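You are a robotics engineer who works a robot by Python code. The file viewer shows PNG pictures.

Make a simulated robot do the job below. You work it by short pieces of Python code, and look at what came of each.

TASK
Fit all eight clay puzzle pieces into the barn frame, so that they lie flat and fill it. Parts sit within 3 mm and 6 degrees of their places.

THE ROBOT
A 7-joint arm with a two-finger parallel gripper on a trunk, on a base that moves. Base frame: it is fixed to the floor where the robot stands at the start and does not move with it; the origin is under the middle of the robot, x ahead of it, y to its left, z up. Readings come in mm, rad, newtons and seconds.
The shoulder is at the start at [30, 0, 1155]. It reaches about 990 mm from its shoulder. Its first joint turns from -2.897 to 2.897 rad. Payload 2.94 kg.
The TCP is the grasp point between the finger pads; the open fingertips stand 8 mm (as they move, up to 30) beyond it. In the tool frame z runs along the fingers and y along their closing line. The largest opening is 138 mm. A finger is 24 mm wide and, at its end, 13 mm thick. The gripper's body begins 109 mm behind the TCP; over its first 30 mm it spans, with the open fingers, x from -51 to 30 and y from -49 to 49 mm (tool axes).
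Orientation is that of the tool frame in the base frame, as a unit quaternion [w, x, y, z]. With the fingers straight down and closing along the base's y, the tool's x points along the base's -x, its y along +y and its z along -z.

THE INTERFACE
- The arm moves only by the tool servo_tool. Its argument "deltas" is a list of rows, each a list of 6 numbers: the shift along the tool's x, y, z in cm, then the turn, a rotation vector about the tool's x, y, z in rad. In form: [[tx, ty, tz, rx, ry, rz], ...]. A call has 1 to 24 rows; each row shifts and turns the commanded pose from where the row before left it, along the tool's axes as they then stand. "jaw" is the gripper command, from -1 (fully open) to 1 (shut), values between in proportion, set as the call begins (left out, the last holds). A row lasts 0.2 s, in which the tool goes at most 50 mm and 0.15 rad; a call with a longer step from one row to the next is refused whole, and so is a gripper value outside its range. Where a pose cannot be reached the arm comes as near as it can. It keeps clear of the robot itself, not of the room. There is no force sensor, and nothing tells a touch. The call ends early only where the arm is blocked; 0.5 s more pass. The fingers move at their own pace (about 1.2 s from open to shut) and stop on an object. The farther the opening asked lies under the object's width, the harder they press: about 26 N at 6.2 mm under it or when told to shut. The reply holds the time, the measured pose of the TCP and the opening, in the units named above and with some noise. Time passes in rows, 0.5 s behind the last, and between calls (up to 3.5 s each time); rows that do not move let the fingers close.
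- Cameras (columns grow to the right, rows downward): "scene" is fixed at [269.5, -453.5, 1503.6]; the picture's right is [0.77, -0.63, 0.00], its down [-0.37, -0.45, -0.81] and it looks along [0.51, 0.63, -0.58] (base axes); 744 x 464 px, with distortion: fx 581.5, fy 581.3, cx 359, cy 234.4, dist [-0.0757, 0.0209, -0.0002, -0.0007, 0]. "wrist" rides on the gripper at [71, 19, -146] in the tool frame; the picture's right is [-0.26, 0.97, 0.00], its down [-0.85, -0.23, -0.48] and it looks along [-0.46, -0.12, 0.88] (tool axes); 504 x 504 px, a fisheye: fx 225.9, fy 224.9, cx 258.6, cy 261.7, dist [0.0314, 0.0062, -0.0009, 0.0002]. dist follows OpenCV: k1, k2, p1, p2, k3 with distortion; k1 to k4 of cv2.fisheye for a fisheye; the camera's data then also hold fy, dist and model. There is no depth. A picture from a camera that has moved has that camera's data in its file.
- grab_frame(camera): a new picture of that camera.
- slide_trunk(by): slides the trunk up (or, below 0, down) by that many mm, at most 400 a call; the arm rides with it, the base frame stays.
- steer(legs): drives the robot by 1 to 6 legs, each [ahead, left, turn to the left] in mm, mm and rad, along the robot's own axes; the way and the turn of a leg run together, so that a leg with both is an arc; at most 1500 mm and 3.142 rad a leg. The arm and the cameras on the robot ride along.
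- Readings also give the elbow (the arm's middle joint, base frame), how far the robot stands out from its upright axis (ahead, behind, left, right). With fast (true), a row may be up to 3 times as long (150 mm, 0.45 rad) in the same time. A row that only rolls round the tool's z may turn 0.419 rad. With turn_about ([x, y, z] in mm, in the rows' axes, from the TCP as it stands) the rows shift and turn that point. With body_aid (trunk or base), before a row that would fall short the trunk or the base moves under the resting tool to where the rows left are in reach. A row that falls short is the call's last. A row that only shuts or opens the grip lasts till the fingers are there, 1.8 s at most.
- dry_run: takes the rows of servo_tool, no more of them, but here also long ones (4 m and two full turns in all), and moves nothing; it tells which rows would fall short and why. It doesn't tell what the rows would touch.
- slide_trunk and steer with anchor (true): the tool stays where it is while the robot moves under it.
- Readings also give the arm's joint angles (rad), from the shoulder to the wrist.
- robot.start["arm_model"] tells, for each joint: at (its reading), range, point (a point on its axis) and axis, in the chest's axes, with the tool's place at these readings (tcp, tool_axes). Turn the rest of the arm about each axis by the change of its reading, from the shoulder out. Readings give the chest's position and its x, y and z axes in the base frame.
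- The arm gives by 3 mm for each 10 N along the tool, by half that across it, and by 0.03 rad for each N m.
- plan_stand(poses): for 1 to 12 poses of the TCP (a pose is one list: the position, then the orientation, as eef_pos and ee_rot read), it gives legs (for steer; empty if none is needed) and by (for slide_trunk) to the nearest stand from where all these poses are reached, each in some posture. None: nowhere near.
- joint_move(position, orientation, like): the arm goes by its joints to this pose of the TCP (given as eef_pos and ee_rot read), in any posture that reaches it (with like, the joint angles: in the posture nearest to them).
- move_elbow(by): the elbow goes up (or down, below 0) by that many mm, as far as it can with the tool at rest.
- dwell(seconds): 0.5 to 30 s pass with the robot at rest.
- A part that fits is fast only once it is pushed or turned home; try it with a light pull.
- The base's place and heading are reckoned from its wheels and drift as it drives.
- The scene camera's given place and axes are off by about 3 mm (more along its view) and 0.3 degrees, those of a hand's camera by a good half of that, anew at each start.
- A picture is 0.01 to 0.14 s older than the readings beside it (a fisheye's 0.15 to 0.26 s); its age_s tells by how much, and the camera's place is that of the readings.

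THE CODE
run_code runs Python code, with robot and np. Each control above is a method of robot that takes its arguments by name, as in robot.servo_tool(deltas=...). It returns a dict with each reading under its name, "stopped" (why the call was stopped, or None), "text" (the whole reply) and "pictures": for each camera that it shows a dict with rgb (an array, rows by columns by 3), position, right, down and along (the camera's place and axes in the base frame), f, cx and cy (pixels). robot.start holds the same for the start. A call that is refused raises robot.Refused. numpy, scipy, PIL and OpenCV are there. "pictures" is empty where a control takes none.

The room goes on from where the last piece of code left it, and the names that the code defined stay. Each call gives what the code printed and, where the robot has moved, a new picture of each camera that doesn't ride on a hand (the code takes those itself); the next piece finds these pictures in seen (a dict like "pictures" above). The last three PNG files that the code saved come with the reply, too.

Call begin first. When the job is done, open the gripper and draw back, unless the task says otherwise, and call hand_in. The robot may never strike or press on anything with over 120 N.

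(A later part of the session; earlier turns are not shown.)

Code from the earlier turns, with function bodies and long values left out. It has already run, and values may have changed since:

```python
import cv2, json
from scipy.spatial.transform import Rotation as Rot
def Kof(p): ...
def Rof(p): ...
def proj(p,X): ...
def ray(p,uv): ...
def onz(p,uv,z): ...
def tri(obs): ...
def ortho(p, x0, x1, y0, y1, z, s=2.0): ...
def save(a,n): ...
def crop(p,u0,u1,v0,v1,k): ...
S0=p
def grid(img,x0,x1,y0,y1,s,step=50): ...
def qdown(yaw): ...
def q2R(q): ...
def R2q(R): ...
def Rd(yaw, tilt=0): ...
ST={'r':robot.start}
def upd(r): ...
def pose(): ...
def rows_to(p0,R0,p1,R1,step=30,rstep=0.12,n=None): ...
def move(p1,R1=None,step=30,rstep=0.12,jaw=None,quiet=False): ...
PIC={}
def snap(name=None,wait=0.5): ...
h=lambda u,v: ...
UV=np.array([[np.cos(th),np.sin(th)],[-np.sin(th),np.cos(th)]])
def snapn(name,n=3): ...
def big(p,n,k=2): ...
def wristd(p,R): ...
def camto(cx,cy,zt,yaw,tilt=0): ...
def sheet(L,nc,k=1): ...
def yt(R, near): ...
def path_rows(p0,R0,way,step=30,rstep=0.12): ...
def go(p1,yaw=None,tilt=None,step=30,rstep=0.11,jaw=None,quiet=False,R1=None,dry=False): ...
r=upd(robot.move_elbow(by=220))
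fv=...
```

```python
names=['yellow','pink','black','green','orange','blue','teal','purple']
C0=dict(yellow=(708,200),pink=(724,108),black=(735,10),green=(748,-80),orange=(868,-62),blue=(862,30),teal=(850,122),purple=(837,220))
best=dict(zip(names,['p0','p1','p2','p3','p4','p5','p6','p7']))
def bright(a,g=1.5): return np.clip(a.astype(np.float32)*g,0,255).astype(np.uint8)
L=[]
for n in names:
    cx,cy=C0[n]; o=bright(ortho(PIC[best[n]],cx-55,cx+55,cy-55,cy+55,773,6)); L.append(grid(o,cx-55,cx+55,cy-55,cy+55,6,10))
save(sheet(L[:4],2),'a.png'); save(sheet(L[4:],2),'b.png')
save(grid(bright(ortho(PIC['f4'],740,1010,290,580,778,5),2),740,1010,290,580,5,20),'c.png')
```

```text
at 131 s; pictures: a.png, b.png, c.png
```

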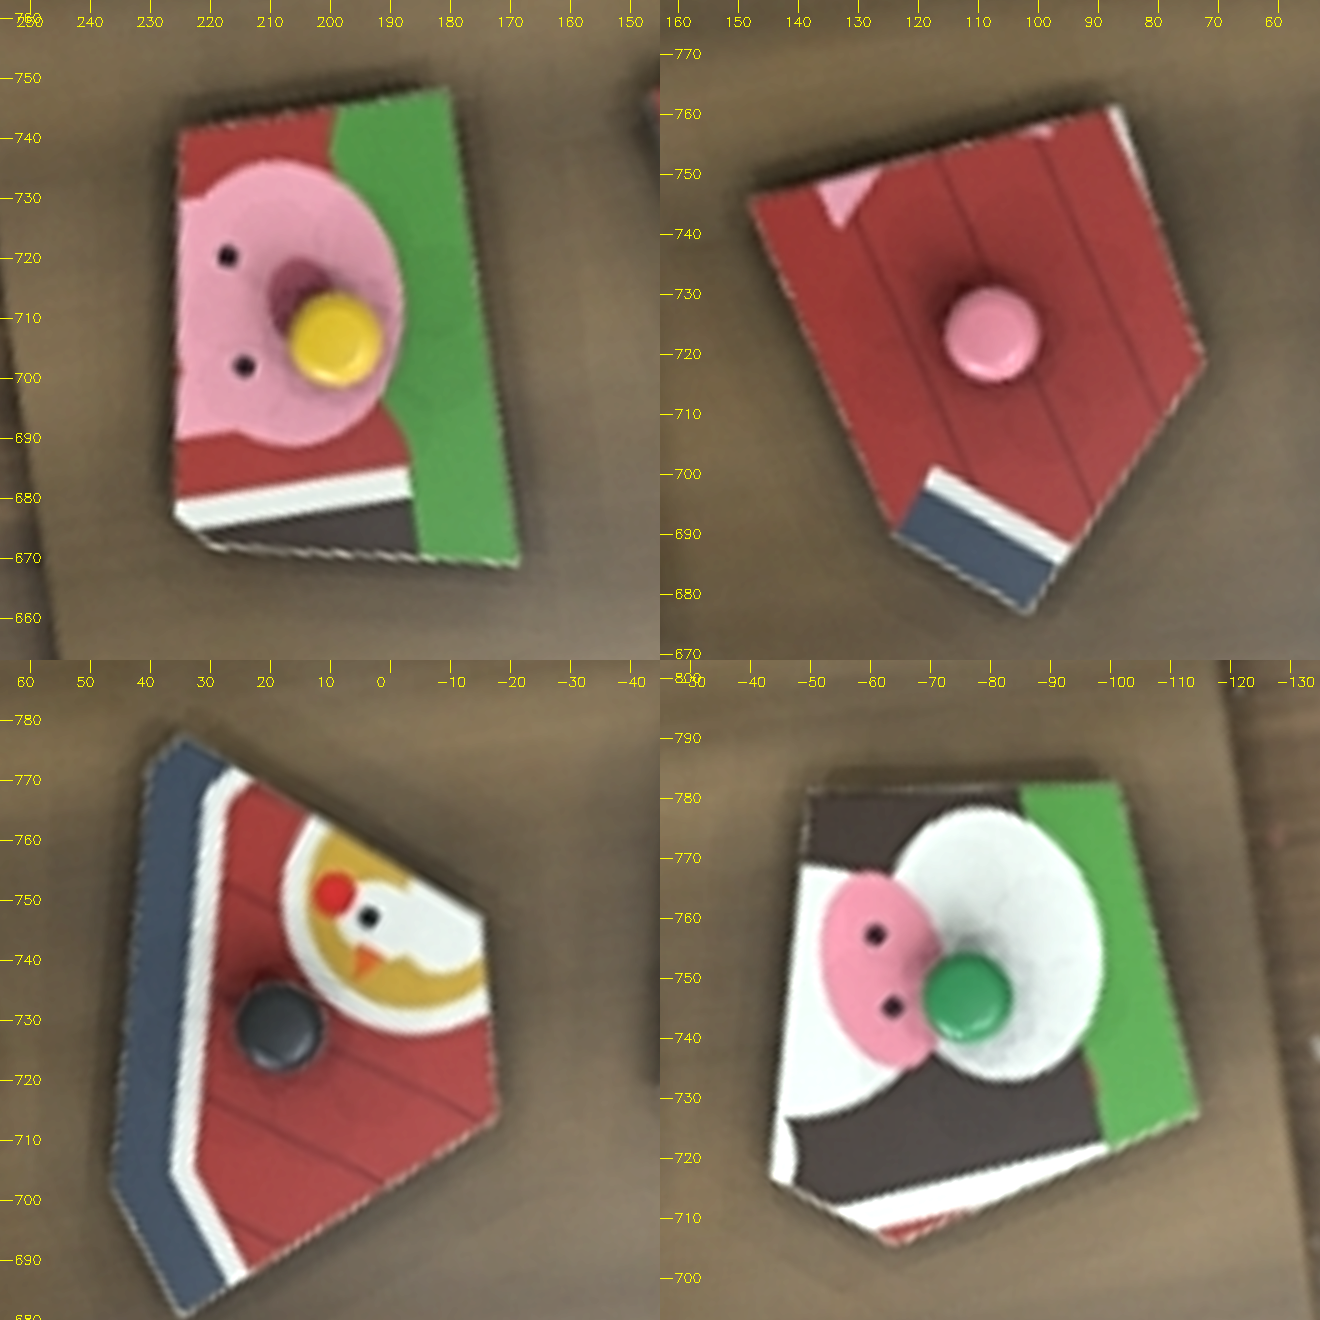

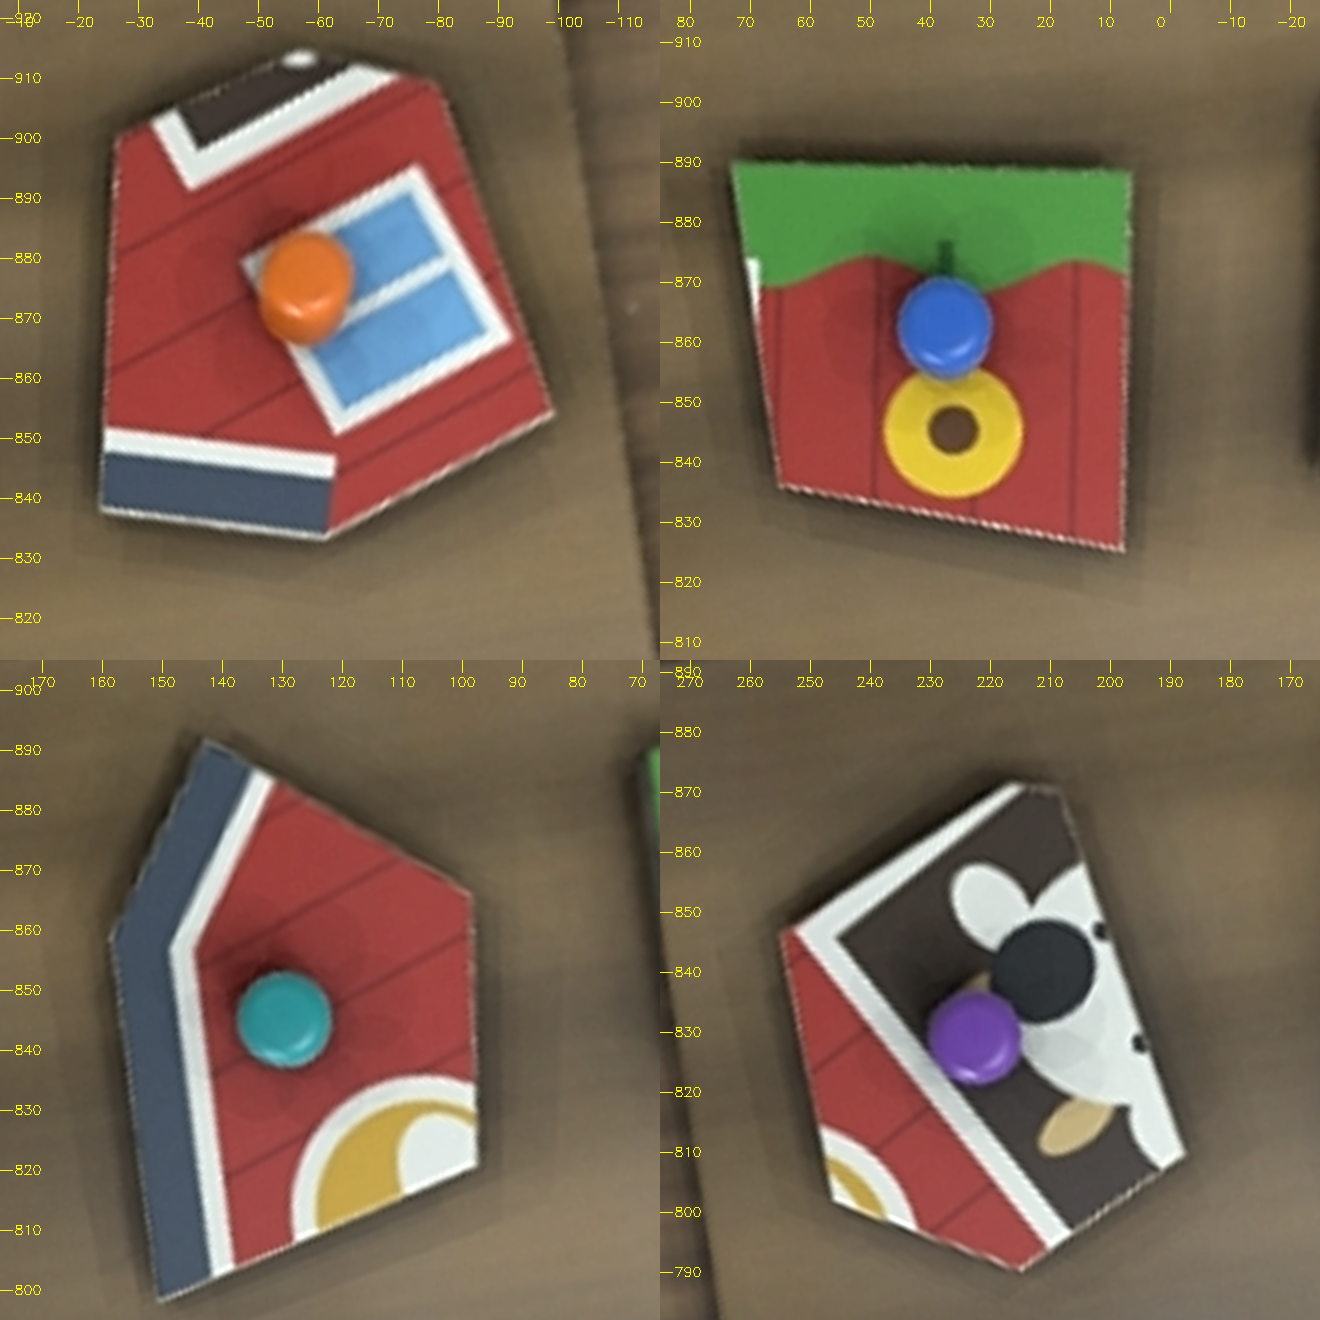

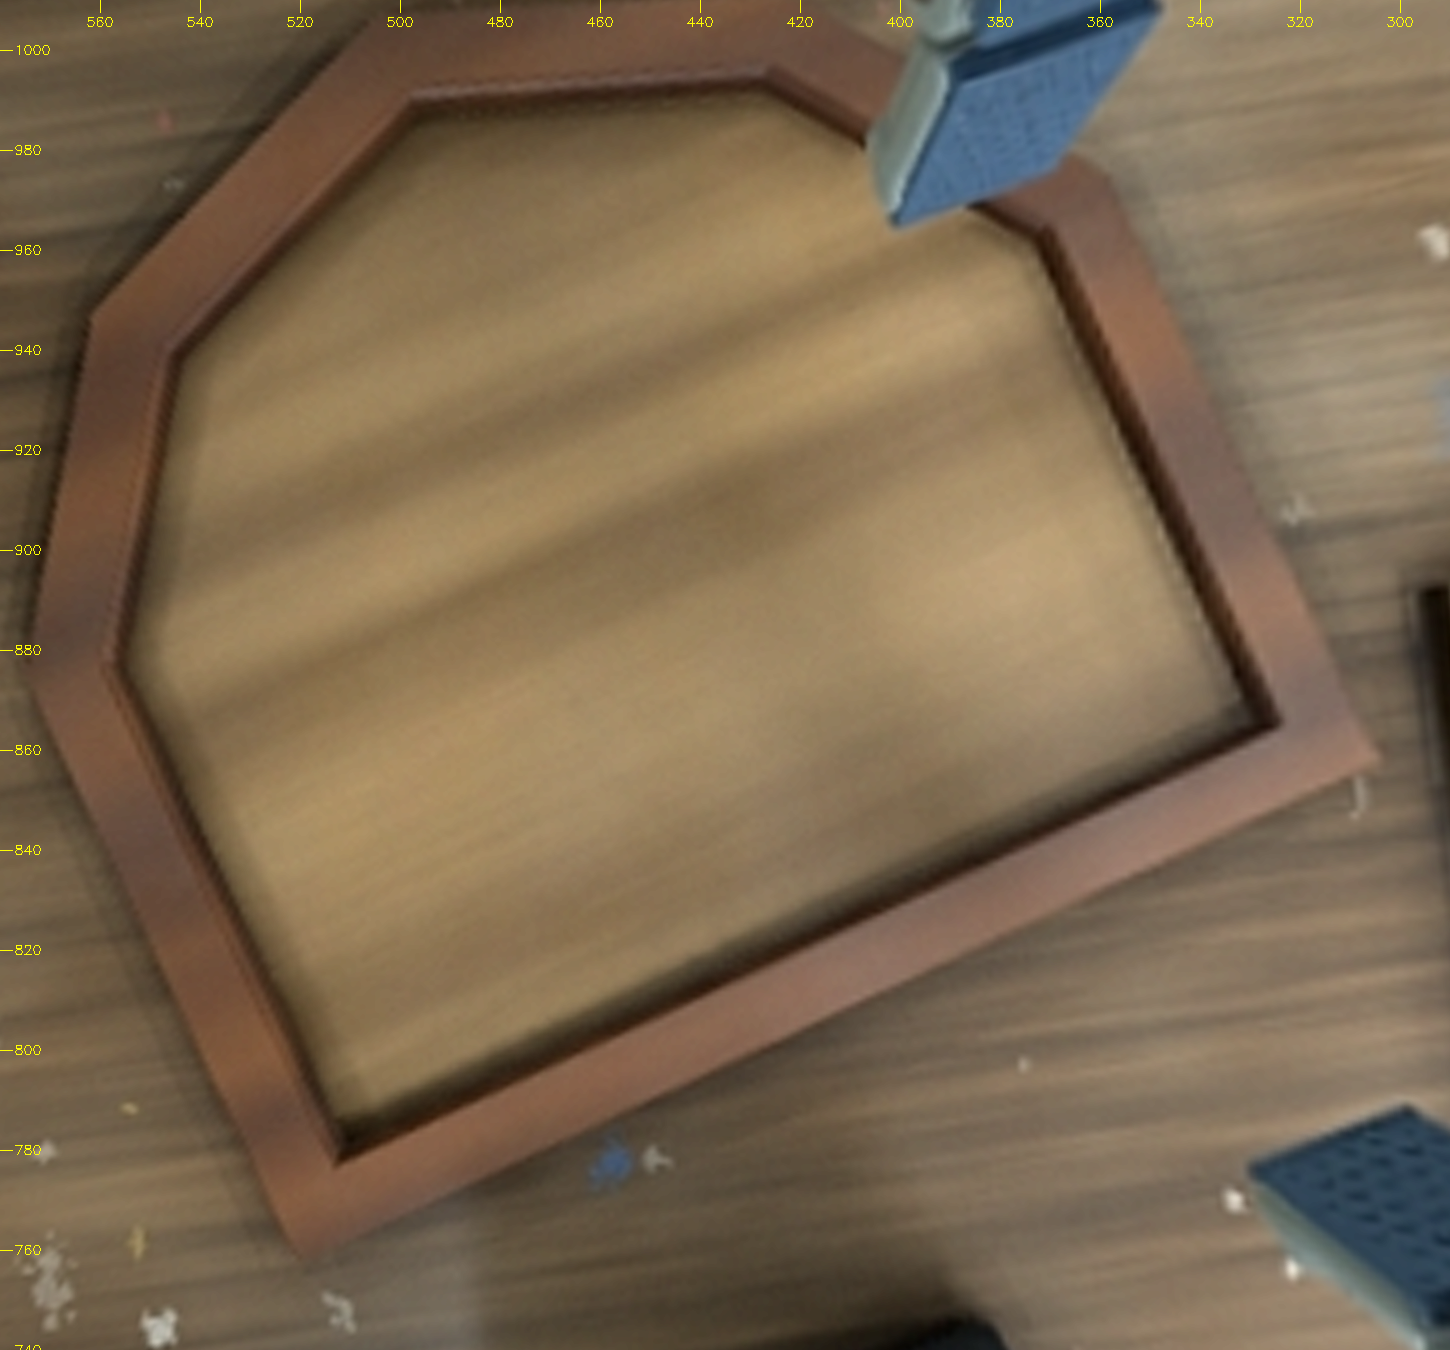

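```python
raw=dict(yellow=[(180,130),(449,88),(520,567),(213,548),(174,515)],pink=[(749,198),(1119,104),(1206,360),(1031,614),(891,537)],
black=[(183,734),(484,914),(499,1119),(182,1318),(110,1190),(146,768)],green=[(806,787),(1119,782),(1199,1115),(893,1247),(770,1180)],
orange=[(117,138),(295,48),(437,85),(555,413),(326,541),(100,511)],blue=[(732,162),(1133,171),(1125,552),(779,487)],
teal=[(206,738),(472,892),(478,1165),(158,1302),(110,938)],purple=[(1012,781),(1062,792),(1187,1156),(1022,1272),(832,1199),(780,934)])
rawk=dict(yellow=(335,340),pink=(992,334),black=(280,1026),green=(967,996),orange=(305,288),blue=(945,327),teal=(284,1019),purple=(975,1038))
POLY={};KN={}
for i,n in enumerate(names):
    ox,oy=660*(i%2),660*((i//2)%2); cx,cy=C0[n]
    f=lambda q:(cx+55-(q[1]-oy)/6,cy+55-(q[0]-ox)/6)
    POLY[n]=np.array([f(q) for q in raw[n]]); KN[n]=np.array(f(rawk[n]))
FR=np.array([(1010-r/5,580-c/5) for c,r in [(335,1166),(1281,724),(1052,228),(770,65),(410,97),(168,352),(112,665)]])
# mask of the open gripper
GM=np.zeros((504,504),np.uint8); cv2.circle(GM,(259,262),255,255,-1)
for pl in ([(0,1500),(0,1300),(250,1110),(330,1110),(270,1000),(300,930),(370,830),(490,755),(530,770),(565,850),(510,950),(460,1090),(1010,1020),(1120,1000),(1150,880),(1030,740),(1020,620),(1110,610),(1230,660),(1360,750),(1350,920),(1310,990),(1500,1220),(1500,1500)],):
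    cv2.fillPoly(GM,[(np.array(pl)/3).astype(np.int32)],0)
GM[:4]=0;GM[:,:4]=0;GM[:,-4:]=0
def patch(p,X,hw,s=4.,img=None):
    n=int(round(hw*s)); g=np.arange(-n,n+1)/s
    A,B=np.meshgrid(X[0]+g,X[1]+g,indexing='ij')
    uv=proj(p,np.stack([A,B,np.full_like(A,X[2])],-1)).astype(np.float32)
    return cv2.remap((p['rgb'] if img is None else img).astype(np.float32),uv[...,0],uv[...,1],cv2.INTER_CUBIC),cv2.remap(GM,uv[...,0],uv[...,1],cv2.INTER_NEAREST)
def segd(P,a,b):
    t=np.clip(((P-a)@(b-a))/((b-a)@(b-a)+1e-9),0,1); return np.linalg.norm(P-a-t[...,None]*(b-a),axis=-1)
def inpoly(poly,pt): return cv2.pointPolygonTest(np.asarray(poly,np.float32),(float(pt[0]),float(pt[1])),True)
def knob_shadow(p,k,z,hk=22):
    c=p['position']; t=(c[2]-z)/(c[2]-z-hk); return k,c[:2]+(k-c[:2])*t
feats=[]
for n in names:
    p=PIC[best[n]]; c=np.r_[C0[n],773]; im,_=patch(p,c,55)
    g=cv2.cvtColor(im,cv2.COLOR_RGB2GRAY)
    pts=cv2.goodFeaturesToTrack(g,40,0.01,28,blockSize=13).reshape(-1,2)
    for u,v in pts:
        X=np.array([c[0]-55+v/4,c[1]-55+u/4,773])
        if inpoly(POLY[n],X)>4.5 and np.linalg.norm(X[:2]-KN[n])>13: feats.append(dict(X=X,ref=best[n],kind=n))
print(len(feats))
board=[(615,255),(895,290),(960,-110),(680,-140)]
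frout=[(748,522),(850,295),(985,350),(1020,420),(1015,512),(950,570),(872,582)]
box=[(560,330),(560,520),(720,520),(760,360)]; tray=[(915,160),(1030,215),(1070,90),(950,40)]
for vn in ['p0','p1','p2','p3','p4','p5','p7','f0','f1','f2','f3','f4','f5','f7']:
    p=PIC[vn]; c=np.r_[p['position'][:2],758]; im,m=patch(p,c,170,2.)
    g=cv2.cvtColor(im,cv2.COLOR_RGB2GRAY); m=cv2.erode(m,np.ones((41,41)))
    e=cv2.cornerMinEigenVal(cv2.GaussianBlur(g,(0,0),1.2),9)*(m>0)
    mx=cv2.dilate(e,np.ones((31,31))); 
    for v,u in zip(*np.nonzero((e==mx)&(e>0.25))):
        X=np.array([c[0]-170+v/2,c[1]-170+u/2,758]); w=UV@X[:2]
        if any(inpoly(q,X)>-8 for q in (board,frout,box,tray)) or not(545<w[0]<1120 and -335<w[1]<490): continue
        if any(np.linalg.norm(X-f['X'])<8 for f in feats): continue
        feats.append(dict(X=X,ref=vn,kind='table'))
print(len(feats))
o=ortho(S0,400,1250,-350,800,758,1.3)
for f in feats: cv2.circle(o,(int((800-f['X'][1]-8)*1.3),int((1250-f['X'][0])*1.3)),4,(0,255,255),1)
save(o,'a.png')
```

```text
93
374
at 131 s; pictures: a.png
```

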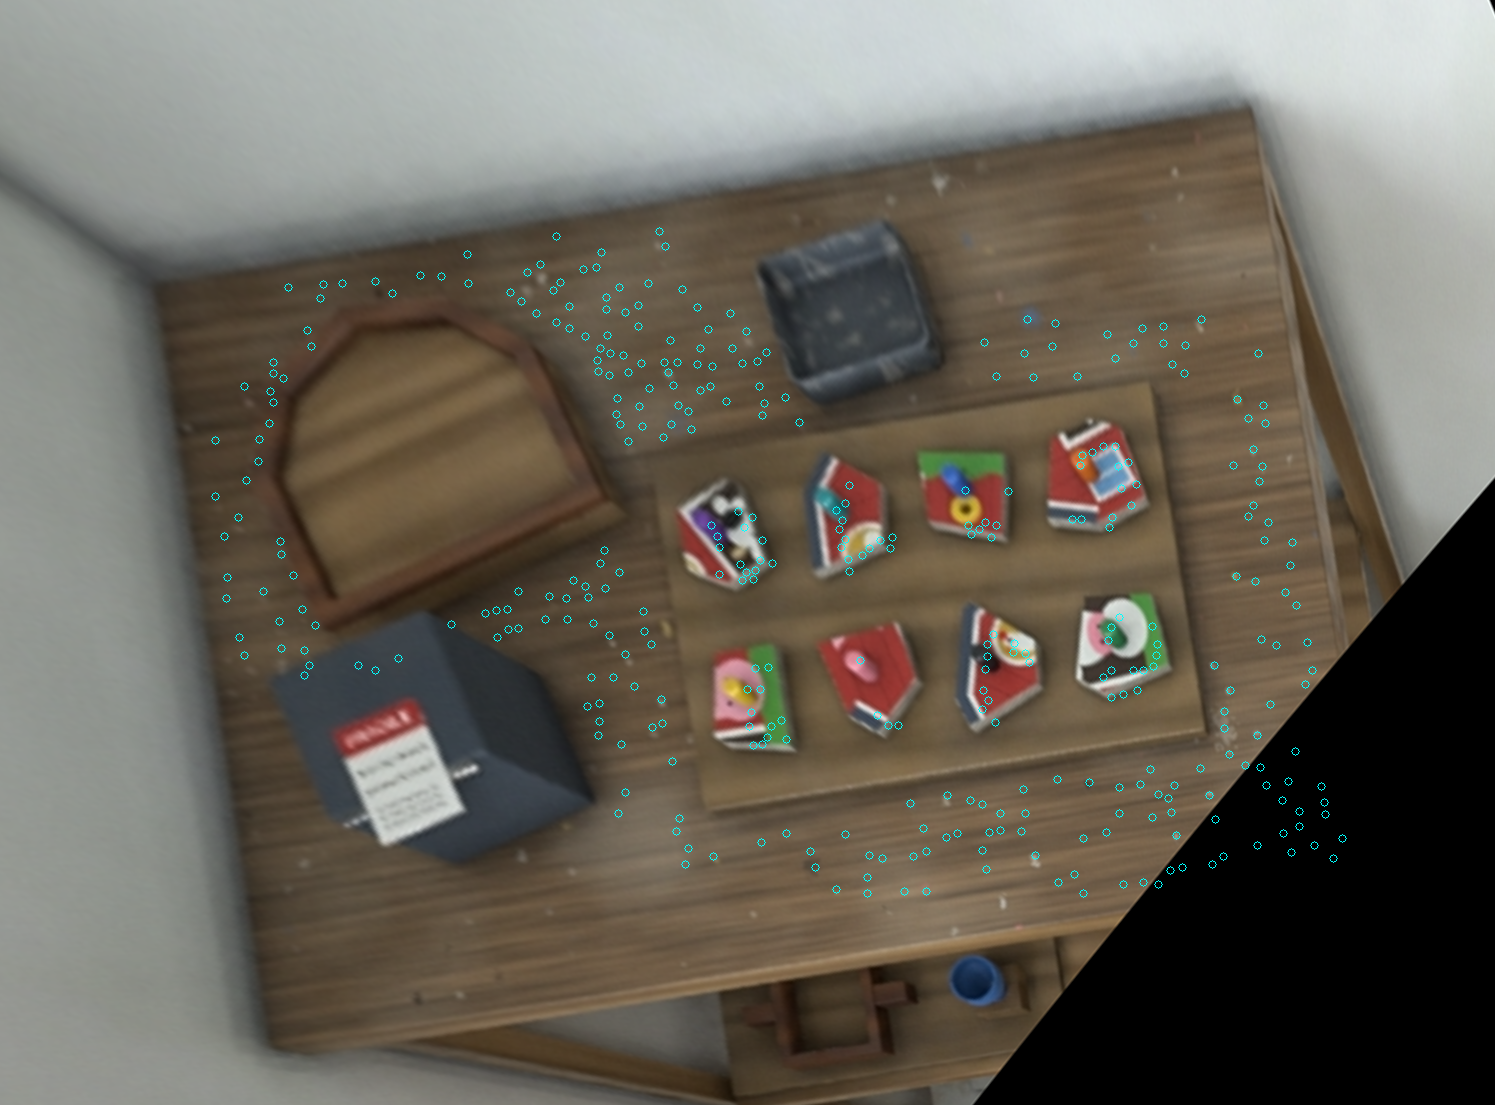

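```python
def strength(f):
    im,m=patch(PIC[f['ref']],f['X'],4,4.); g=cv2.GaussianBlur(im.mean(2),(0,0),2.5)
    gx,gy=np.gradient(g); return np.linalg.eigvalsh([[np.mean(gx*gx),np.mean(gx*gy)],[np.mean(gx*gy),np.mean(gy*gy)]])[0]
for f in feats: f['s']=strength(f)
print(np.percentile([f['s'] for f in feats if f['kind']=='table'],[10,50,70,80,90,100]),np.percentile([f['s'] for f in feats if f['kind']!='table'],[10,50,90]))
feats=[f for f in feats if f['s']>(0.06 if f['kind']=='table' else 0.3)]
print(len(feats),sum(f['kind']=='table' for f in feats))
VIEWS=['s1']+['p%d'%i for i in range(17)]+['f%d'%i for i in range(8)]
def subpix(r):
    i,j=np.unravel_index(r.argmax(),r.shape)
    if i in(0,r.shape[0]-1) or j in (0,r.shape[1]-1): return None
    a=r[i-1:i+2,j-1:j+2].astype(float)
    g=np.array([(a[2,1]-a[0,1])/2,(a[1,2]-a[1,0])/2]); H=np.array([[a[2,1]-2*a[1,1]+a[0,1],(a[2,2]-a[2,0]-a[0,2]+a[0,0])/4],[0,a[1,2]-2*a[1,1]+a[1,0]]]); H[1,0]=H[0,1]
    if np.linalg.det(H)<=0: return None
    d=-np.linalg.solve(H,g)
    if np.abs(d).max()>1.5: return None
    return np.array([i,j])+d-(np.array(r.shape)-1)/2,r[i,j]
def match(cams,search=5,hw=4):
    obs=[]
    for k,f in enumerate(feats):
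        X=f['X']; hh=hw+(1 if f['kind']=='table' else 0)
        t,_=patch(cams[f['ref']],X,hh); t=cv2.GaussianBlur(t,(0,0),2)
        for vn in cams:
            p=cams[vn]; d=X-p['position']; 
            if np.linalg.norm(d[:2])>1.05*abs(d[2]): continue
            if f['kind']!='table':
                a,b=knob_shadow(p,KN[f['kind']],X[2])
                if segd(X[:2],a,b)<8+hw*1.2: continue
            im,m=patch(p,X,hh+search)
            if m.min()==0: continue
            r=cv2.matchTemplate(cv2.GaussianBlur(im,(0,0),2),t,cv2.TM_CCOEFF_NORMED); s=subpix(r)
            if s is None or s[1]<(0.88 if f['kind']=='table' else 0.95): continue
            obs.append((k,vn,proj(p,X+np.r_[s[0]/4,0]),s[0]/4))
    return obs
obs=match({v:PIC[v] for v in VIEWS})
print(len(obs))
for v in VIEWS:
    d=np.array([o[3] for o in obs if o[1]==v]); print(v,len(d),np.median(d,0).round(2),d.std(0).round(2))
```

```text
[0.00875276 0.01416461 0.03911097 0.16991824 0.87933272 3.57981563] [ 0.20028179  1.14598691 13.19242611]
148 76
731
s1 29 [ 1.52 -0.32] [1.28 1.07]
p0 35 [ 0. -0.] [1.42 1.35]
p1 40 [-0.02 -0.02] [2.16 2.15]
p2 46 [ 0.06 -0.03] [1.69 2.52]
p3 32 [-0.03  0.08] [0.41 1.87]
p4 21 [0. 0.] [1.2  1.24]
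p5 19 [-0.58 -1.74] [0.76 2.11]
p6 25 [-0.12 -0.03] [0.86 2.32]
p7 27 [ 0.02 -0.03] [0.46 1.03]
p8 40 [ 1.56 -0.22] [2.1  2.43]
p9 44 [2.25 2.82] [2.37 2.02]
p10 34 [2.07 1.7 ] [1.71 2.17]
p11 19 [ 2.38 -0.24] [1.85 2.1 ]
p12 33 [3.2  1.84] [1.92 2.18]
p13 54 [0.87 1.52] [1.96 1.81]
p14 35 [ 1.08 -1.8 ] [2.35 2.66]
p15 22 [ 3.27 -2.59] [1.49 1.85]
p16 60 [ 1.32 -1.42] [1.53 2.16]
f0 22 [ 1.77 -3.72] [1.28 1.43]
f1 6 [-2.58 -3.71] [1.86 1.09]
f2 10 [-0.   -0.05] [1.37 1.84]
f3 11 [-0.02 -0.02] [0.43 1.77]
f4 24 [0.01 0.07] [1.37 1.99]
f5 27 [ 2.64 -0.  ] [1.36 2.14]
f6 12 [-0.93 -2.41] [1.26 2.38]
f7 4 [ 0.35 -1.16] [0.31 1.55]
at 131 s; pictures: none, as the robot has not moved
```

```python
def corr(p,he,d=np.zeros(6)):
    # he, d: [t(3) mm in camera axes, rotvec(3) in deg, camera axes]
    R=Rof(p); q=dict(p); t=he[:3]+d[:3]
    q['position']=p['position']+R.T@t
    R2=Rot.from_rotvec(np.radians(he[3:]+d[3:])).as_matrix().T@R
    q['right'],q['down'],q['along']=R2; return q
from scipy.sparse import lil_matrix
def BA(obs,sp=0.7,sr=0.15,x0=None,intr=False):
    nf=len(feats); nv=len(VIEWS); vi={v:i for i,v in enumerate(VIEWS)}
    K=np.array([o[0] for o in obs]); V=np.array([vi[o[1]] for o in obs]); U=np.array([o[2] for o in obs])
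    ist=np.array([f['kind']=='table' for f in feats]); XY0=np.array([f['X'][:2] for f in feats])
    def un(x): return x[:6],x[6:8],x[8:12],x[12:12+6*nv].reshape(nv,6),x[12+6*nv:].reshape(nf,2)
    def cam(v,he,d,k):
        q=corr(PIC[v],he,d); q['f']=q['f']+k[0]; q['fy']=q['fy']+k[1]; q['cx']=q['cx']+k[2]; q['cy']=q['cy']+k[3]; return q
    def res(x):
        he,z,k,D,XY=un(x); X=np.c_[XY,np.where(ist,z[0],z[1])]; r=np.zeros((len(obs),2))
        for i,v in enumerate(VIEWS):
            m=V==i
            if m.any(): r[m]=proj(cam(v,he,D[i],k),X[K[m]])-U[m]
        r=r/0.2; nr=np.linalg.norm(r,axis=1,keepdims=True); r=r*np.sqrt(np.log1p((nr/2.5)**2)*2.5**2/(nr**2+1e-12))
        return np.r_[r.ravel(),(D/np.r_[[sp]*3,[sr]*3]).ravel(),((XY-XY0)/50).ravel(),k/(2 if intr else 0.001)]
    if x0 is None: x0=np.r_[np.zeros(6),758,773,np.zeros(4),np.zeros(6*nv),XY0.ravel()]
    S=lil_matrix((2*len(obs)+6*nv+2*nf+4,len(x0)),dtype=int); S[:2*len(obs),:12]=1
    for j in range(len(obs)):
        S[2*j:2*j+2,12+6*V[j]:18+6*V[j]]=1; S[2*j:2*j+2,12+6*nv+2*K[j]:14+6*nv+2*K[j]]=1
    for j in range(6*nv+2*nf): S[2*len(obs)+j,12+j]=1
    for j in range(4): S[2*len(obs)+6*nv+2*nf+j,8+j]=1
    from scipy.optimize._numdiff import approx_derivative, group_columns
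    S=S.tocsr(); G=group_columns(S); x=x0.copy()
    for it in range(25):
        r=res(x); J=approx_derivative(res,x,method='2-point',abs_step=1e-4,sparsity=(S,G),f0=r).toarray()
        H=J.T@J; dx=-np.linalg.solve(H+1e-6*np.eye(len(x)),J.T@r); a=1
        while a>0.01 and (res(x+a*dx)**2).sum()>(r**2).sum(): a/=2
        x=x+a*dx
        if np.abs(a*dx[:12]).max()<2e-3: break
    he,z,k,D,XY=un(x); r=res(x)[:2*len(obs)].reshape(-1,2)*0.2; sd=np.sqrt(np.diag(np.linalg.inv(H)))[:12]
    print('it',it,'he',he.round(2),'z',z.round(2),'k',k.round(2),'sd',sd.round(2),'med px',np.median(np.linalg.norm(r,axis=1)).round(3),'Drms',D.std(0).round(2))
    return x,he,z,D,XY,{v:cam(v,he,D[i],k) for i,v in enumerate(VIEWS)}
def refeat(z,XY):
    for f,xy in zip(feats,XY): f['X']=np.r_[xy,z[0] if f['kind']=='table' else z[1]]
obs=match({v:PIC[v] for v in VIEWS},search=8)
x,he,z,D,XY,cams=BA(obs)
refeat(z,XY); obs=match(cams,search=2.5); print(len(obs))
x,he,z,D,XY,cams=BA(obs,x0=x)
for v,d in zip(VIEWS,D): print(v,sum(o[1]==v for o in obs),d.round(2))
```

```text
it 16 he [ 0.69  2.57  0.33 -0.14  0.03  0.21] z [762.37 781.26] k [ 0. -0.  0.  0.] sd [0.18 0.65 1.01 0.03 0.04 0.05 1.3  1.29 0.   0.   0.   0.  ] med px 0.102 Drms [0.5  0.45 0.52 0.06 0.06 0.06]
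955
it 9 he [ 0.67  2.66  0.17 -0.14  0.03  0.2 ] z [762.52 781.39] k [ 0. -0.  0.  0.] sd [0.18 0.65 1.01 0.03 0.04 0.05 1.3  1.29 0.   0.   0.   0.  ] med px 0.096 Drms [0.51 0.46 0.52 0.06 0.05 0.05]
s1 41 [-0.01 -0.7  -0.49  0.08  0.02 -0.03]
p0 50 [-0.5  -0.14 -0.42  0.08 -0.03 -0.04]
p1 43 [ 0.3   0.94 -0.48  0.06  0.02  0.09]
p2 50 [-0.32 -0.56  0.49 -0.01  0.03 -0.05]
p3 39 [-0.34 -0.52  0.87 -0.01 -0.01  0.03]
p4 21 [ 0.09  0.26  0.27 -0.04 -0.01  0.02]
p5 18 [ 0.49  0.23  0.19 -0.12 -0.02  0.01]
p6 29 [ 0.63 -0.11 -0.15 -0.11  0.08  0.07]
p7 28 [-0.61  0.24  0.36 -0.08  0.06  0.01]
p8 48 [-0.68  0.29  0.45  0.07 -0.06 -0.02]
p9 42 [-0.34  0.39 -0.02  0.09  0.06 -0.07]
p10 47 [ 0.19 -0.19  0.08  0.    0.09  0.05]
p11 47 [-0.48 -0.64  0.59 -0.09 -0.07 -0.06]
p12 62 [ 0.51  0.38 -0.59  0.03 -0.06  0.  ]
p13 55 [-0.29 -0.53  0.48  0.06 -0.05 -0.03]
p14 45 [ 0.08 -0.66  0.94  0.01 -0.02  0.08]
p15 55 [ 0.23  0.66 -1.04  0.02  0.02 -0.04]
p16 72 [ 1.24 -0.5  -0.68  0.01  0.04  0.04]
f0 23 [-0.27 -0.1  -0.74  0.03  0.05 -0.02]
f1 8 [ 0.84 -0.1   0.38 -0.01  0.08  0.09]
f2 10 [-0.73  0.09 -0.37 -0.02 -0.05 -0.05]
f3 15 [-0.55  0.18  0.05  0.02  0.01 -0.08]
f4 27 [ 0.5   0.56  0.51  0.05 -0.12 -0.07]
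f5 27 [-0.25  0.23 -0.45  0.05  0.04  0.  ]
f6 27 [ 0.64 -0.39 -0.37 -0.08 -0.02  0.09]
f7 26 [-0.37  0.7   0.13 -0.07 -0.09 -0.03]
at 131 s; pictures: none, as the robot has not moved
```

```python
_=BA(obs,x0=x,intr=True)
HE=he.copy(); ZT,ZP=z
for n in names:
    p=PIC[best[n]]; c=cams[best[n]]
    POLY[n]=onz(c,proj(p,np.c_[POLY[n],np.full(len(POLY[n]),773)]),ZP)[:,:2]
    rawk[n]=proj(p,np.r_[KN[n],773])
def o2(c,cx,cy,hw,z,s,g=1.5,st=10): return grid(bright(ortho(c,cx-hw,cx+hw,cy-hw,cy+hw,z,s),g),cx-hw,cx+hw,cy-hw,cy+hw,s,st)
save(sheet([o2(cams[v],725,108,50,ZP,7) for v in ('p1','p9','p10','p3')],2),'a.png')
save(sheet([o2(cams[v],880,440,140,785,2.7,2.2,50) for v in ('f0','f3','f5','f7')],2),'b.png')
```

```text
it 3 he [ 0.81  2.76  0.28 -0.06  0.14  0.22] z [762.53 781.47] k [ 0.02 -0.21  0.53 -0.2 ] sd [0.18 0.66 1.03 0.05 0.06 0.05 1.3  1.29 0.18 0.2  0.18 0.23] med px 0.086 Drms [0.49 0.46 0.53 0.06 0.05 0.05]
at 131 s; pictures: a.png, b.png
```

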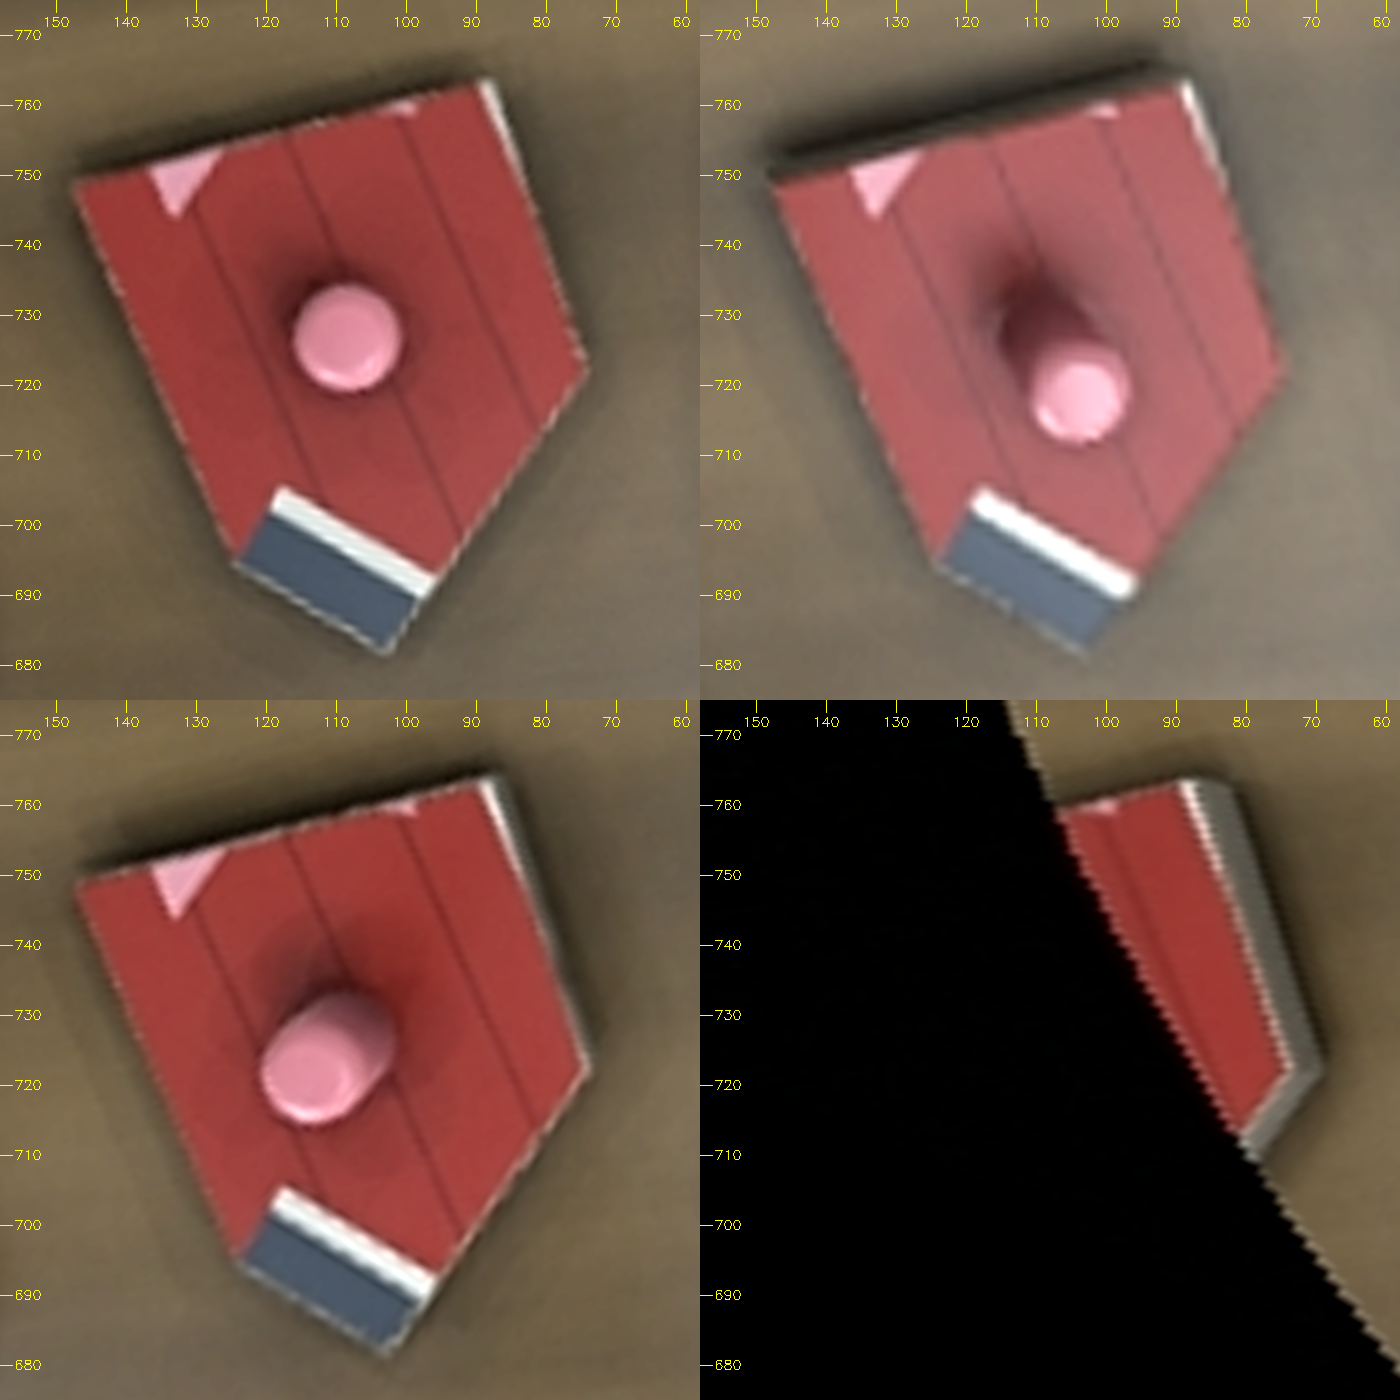

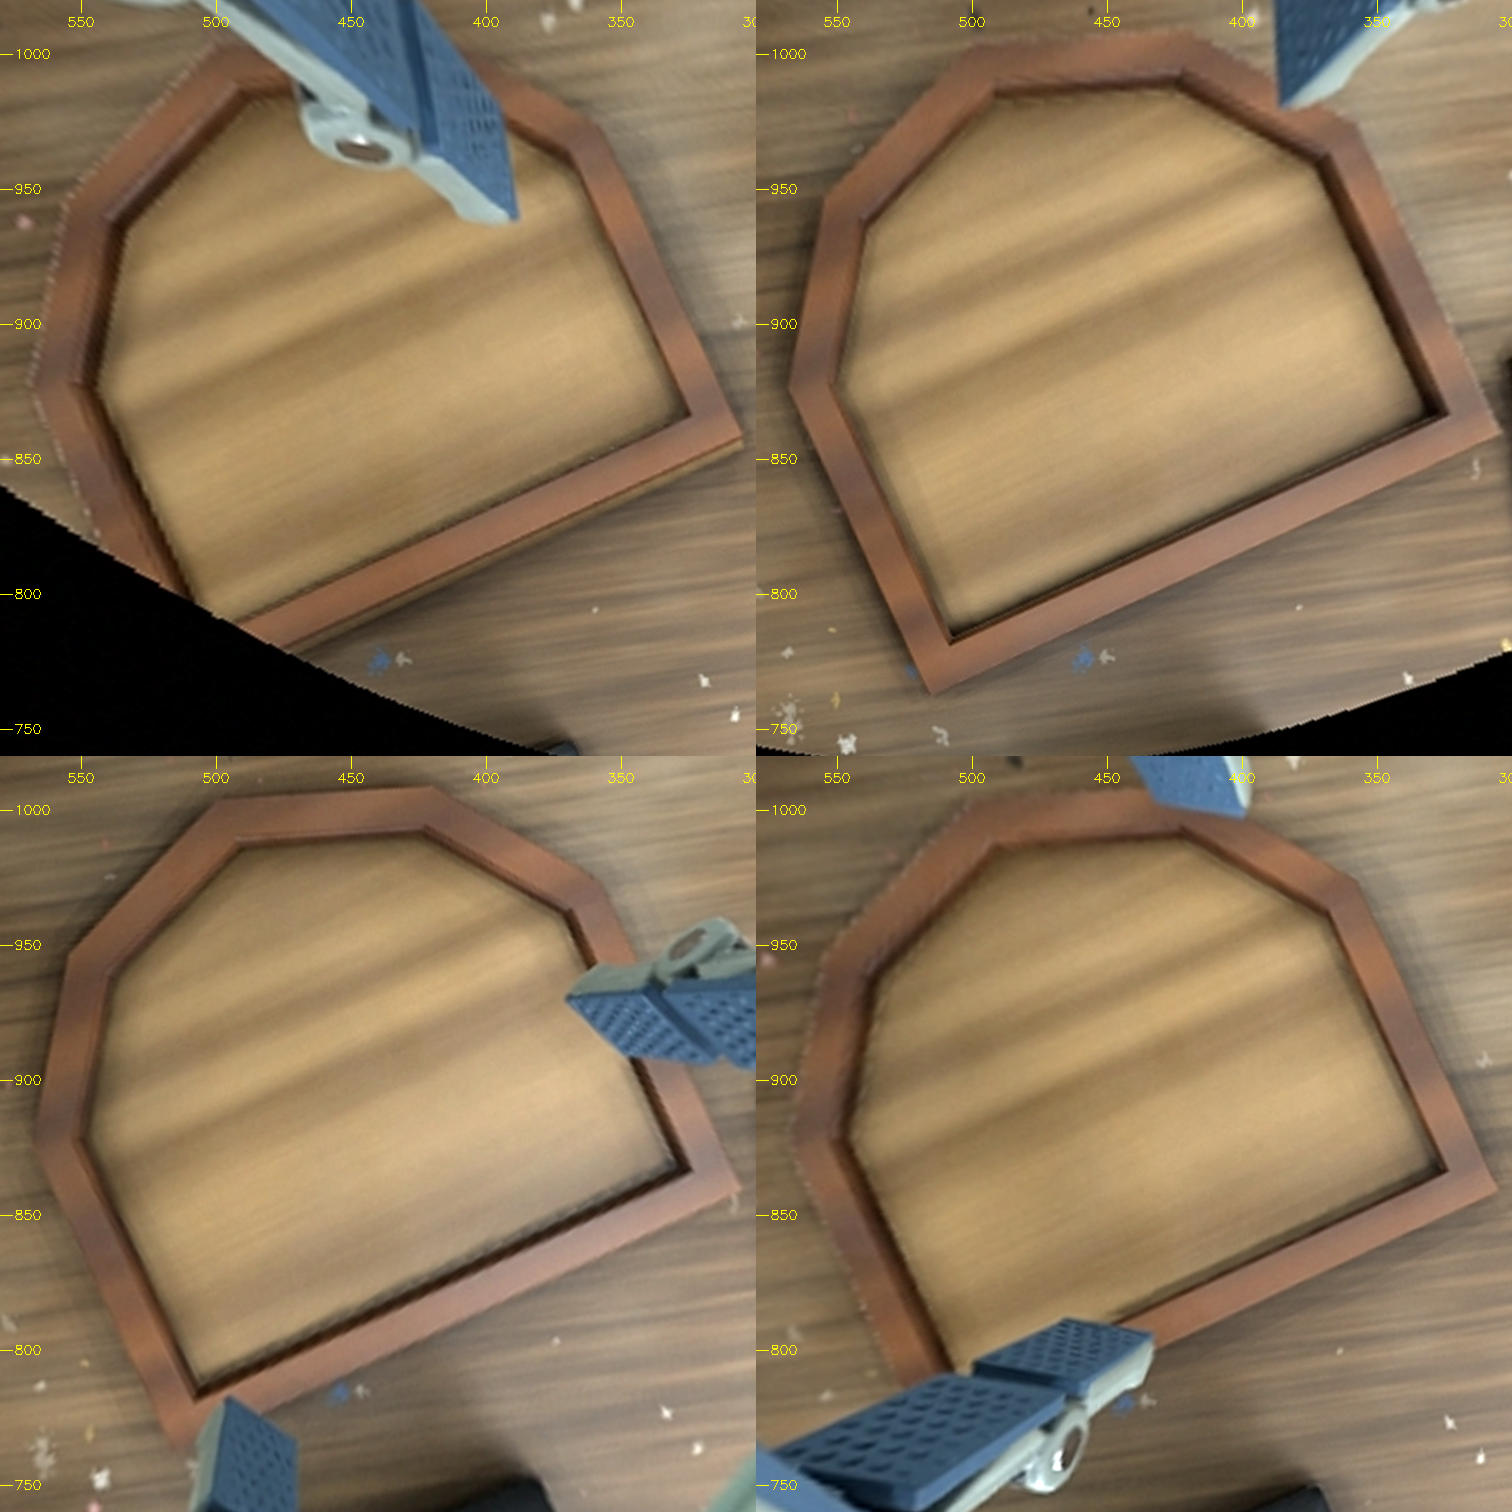

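```python
import matplotlib; matplotlib.use('Agg'); import matplotlib.pyplot as plt
ZR=785.
FR=onz(cams['f4'],proj(PIC['f4'],np.c_[FR,np.full(7,778)]),ZR)[:,:2]
def area(P): return 0.5*np.sum(P[:,0]*np.roll(P[:,1],-1)-P[:,1]*np.roll(P[:,0],-1))
if area(FR)<0: FR=FR[::-1].copy()
for n in names:
    if area(POLY[n])<0: POLY[n]=POLY[n][::-1].copy()
print(FR.round(1))
def prof(c,a,b,z,off,t0=0.15,t1=0.85,mask=None):
    L=np.linalg.norm(b-a); d=(b-a)/L; nrm=np.array([d[1],-d[0]]) # outward for ccw
    t=np.linspace(t0,t1,max(5,int(L*(t1-t0)*2)))
    P=a+t[:,None,None]*(b-a)+off[None,:,None]*nrm
    uv=proj(c,np.concatenate([P,np.full(P.shape[:2]+(1,),z)],-1)).astype(np.float32)
    im=cv2.remap(c['rgb'].astype(np.float32),uv[...,0],uv[...,1],cv2.INTER_CUBIC); m=cv2.remap(GM if mask is None else mask,uv[...,0],uv[...,1],cv2.INTER_NEAREST).min(1)>0
    slope=(c['position'][:2]-a)@nrm/(c['position'][2]-z)
    return im,m,slope,t
off=np.arange(-14,28,0.1)
fig,ax=plt.subplots(4,2,figsize=(15,14))
for e in range(7):
    rows=[]
    for v in ['f%d'%i for i in range(8)]+['p7','p11']:
        im,m,sl,_=prof(cams[v],FR[e],FR[(e+1)%7],ZR,off)
        if m.mean()>0.5: rows.append((sl,v,im[m].mean(0)))
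    rows.sort(key=lambda r:r[0]); A=ax.flat[e]
    A.imshow(bright(np.array([r[2] for r in rows]),2.3),extent=[off[0],off[-1],len(rows)-.5,-.5],aspect='auto',interpolation='nearest')
    A.set_yticks(range(len(rows))); A.set_yticklabels(['%s %.2f'%(r[1],r[0]) for r in rows]); A.set_xticks(range(-14,28,2)); A.set_title(str(e))
plt.tight_layout(); plt.savefig('a.png',dpi=100); plt.close()
```

```text
Traceback (most recent call last):
  File "code25", line 2, in <module>
    import matplotlib; matplotlib.use('Agg'); import matplotlib.pyplot as plt
    ^^^^^^^^^^^^^^^^^
ModuleNotFoundError: No module named 'matplotlib'
at 131 s; pictures: none, as the robot has not moved
```

```python
ZR=785.
FR=onz(cams['f4'],proj(PIC['f4'],np.c_[FR,np.full(7,778)]),ZR)[:,:2]
def area(P): return 0.5*np.sum(P[:,0]*np.roll(P[:,1],-1)-P[:,1]*np.roll(P[:,0],-1))
if area(FR)<0: FR=FR[::-1].copy()
for n in names:
    if area(POLY[n])<0: POLY[n]=POLY[n][::-1].copy()
print(FR.round(1))
def prof(c,a,b,z,off,t0=0.15,t1=0.85,mask=None):
    L=np.linalg.norm(b-a); d=(b-a)/L; nrm=np.array([d[1],-d[0]]) # outward for ccw
    t=np.linspace(t0,t1,max(5,int(L*(t1-t0)*2)))
    P=a+t[:,None,None]*(b-a)+off[None,:,None]*nrm
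    uv=proj(c,np.concatenate([P,np.full(P.shape[:2]+(1,),z)],-1)).astype(np.float32)
    im=cv2.remap(c['rgb'].astype(np.float32),uv[...,0],uv[...,1],cv2.INTER_CUBIC); m=cv2.remap(GM if mask is None else mask,uv[...,0],uv[...,1],cv2.INTER_NEAREST).min(1)>0
    slope=(c['position'][:2]-a)@nrm/(c['position'][2]-z)
    return im,m,slope,t
def profimg(rows,off,g=2.3,H=330,title='',tick=2):
    im=bright(np.array([r[2] for r in rows]),g); im=cv2.resize(im,(700,H),interpolation=cv2.INTER_NEAREST)
    im=np.vstack([im,np.zeros((30,700,3),np.uint8)])
    for i,r in enumerate(rows): cv2.putText(im,'%s %.2f'%(r[1],r[0]),(2,int((i+.7)*H/len(rows))),0,.45,(0,255,255),1)
    for o in range(int(np.ceil(off[0])),int(off[-1])+1):
        u=int((o-off[0])/(off[-1]-off[0])*699); cv2.line(im,(u,H),(u,H+7),(255,255,0),1)
        if o%tick==0: cv2.putText(im,str(o),(u-6,H+22),0,.4,(255,255,0),1)
    cv2.putText(im,title,(620,14),0,.5,(0,255,255),1)
    return im
off=np.arange(-12,23,0.05); L=[]
for e in range(7):
    rows=[]
    for v in ['f%d'%i for i in range(8)]+['p7','p11']:
        im,m,sl,_=prof(cams[v],FR[e],FR[(e+1)%7],ZR,off)
        if m.mean()>0.5: rows.append((sl,v,im[m].mean(0)))
    rows.sort(key=lambda r:r[0]); L.append(profimg(rows,off,title=str(e)))
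save(sheet(L,2),'a.png')
```

```text
[[780.9 508.1]
 [866.4 323.9]
 [963.  368.2]
 [994.8 423. ]
 [988.7 493. ]
 [939.2 540.1]
 [878.4 551.1]]
at 131 s; pictures: a.png
```

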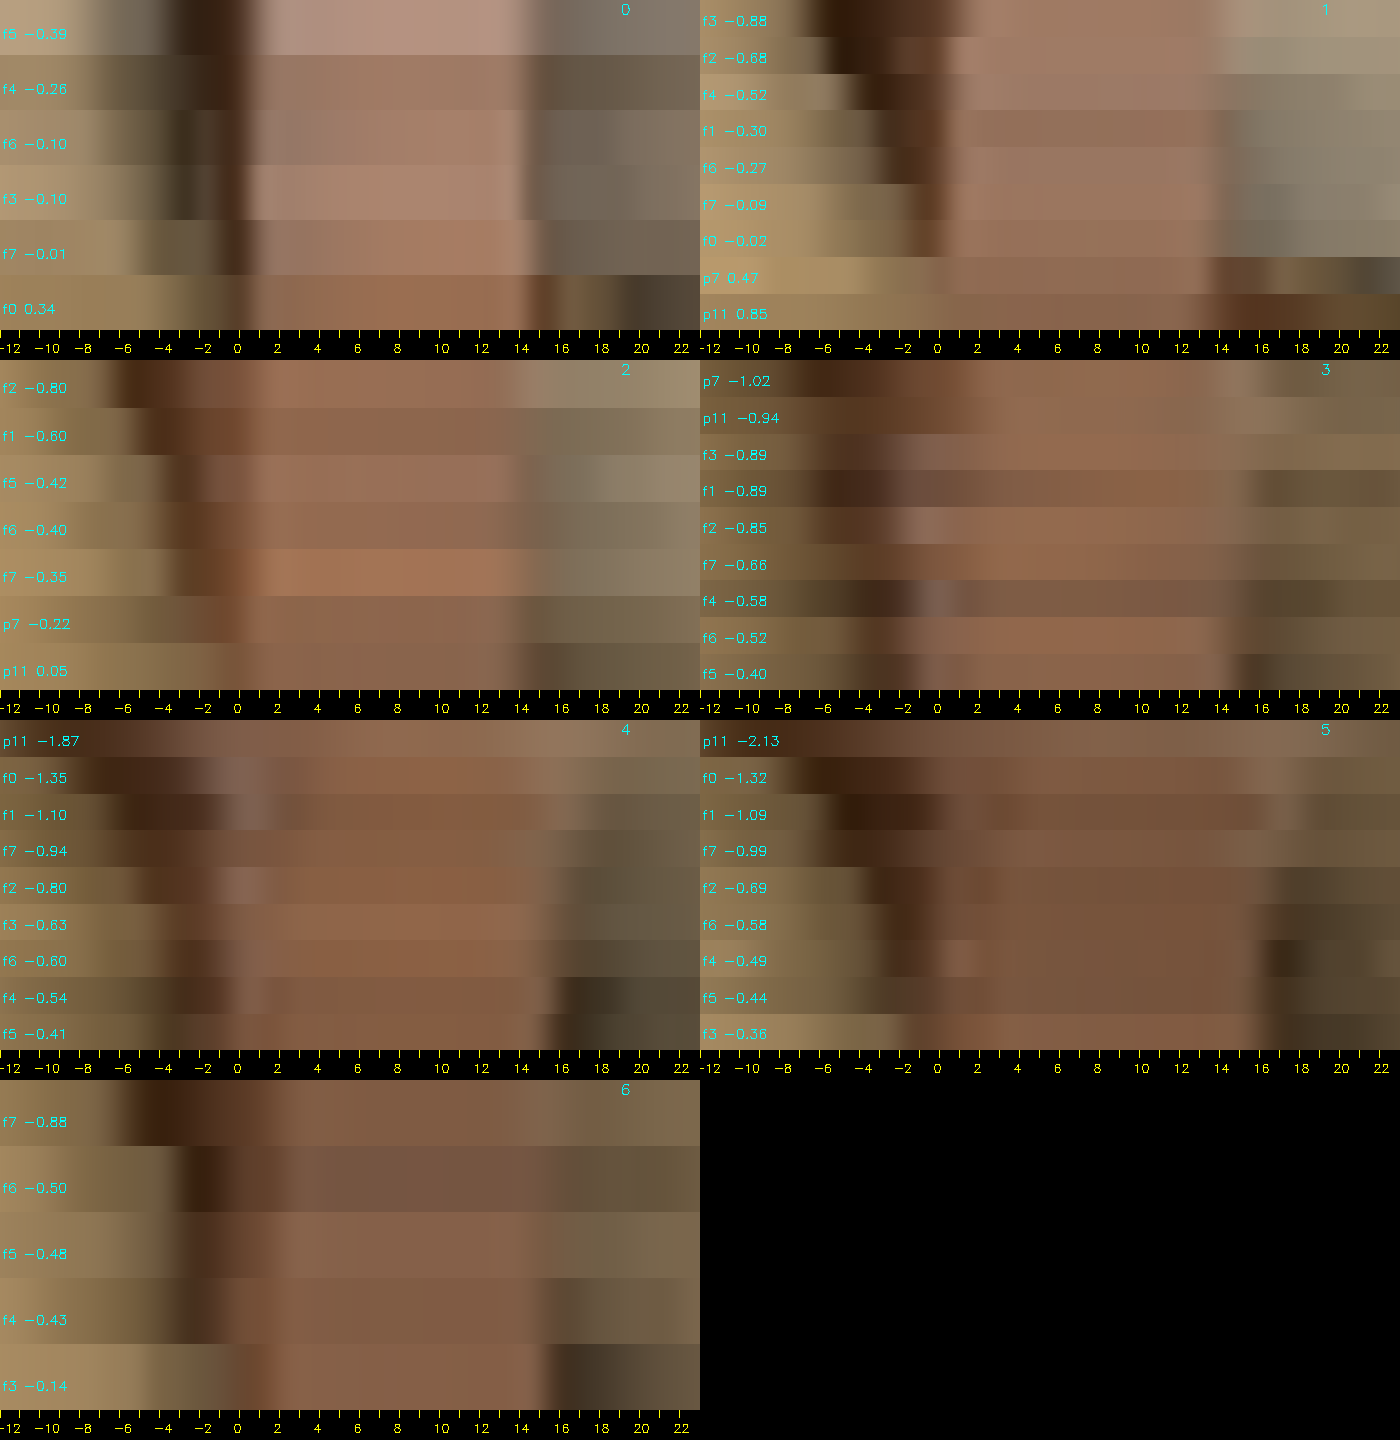

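```python
PV=['s1']+['p%d'%i for i in range(17)]
off=np.arange(-4,10,0.02); L=[]
for n,e in [('pink',0),('pink',1),('pink',3),('pink',4),('blue',0),('blue',1),('blue',2),('blue',3)]:
    rows=[];P=POLY[n]
    for v in PV:
        c=cams[v]
        if np.linalg.norm(c['position'][:2]-P.mean(0))>170: continue
        im,m,sl,_=prof(c,P[e],P[(e+1)%len(P)],ZP,off)
        if m.mean()>0.8: rows.append((sl,v,np.median(im[m],0)))
    rows.sort(key=lambda r:r[0]); L.append(profimg(rows,off,g=1.8,title=n+str(e),tick=1))
save(sheet(L,2),'a.png')
```

```text
at 131 s; pictures: a.png
```

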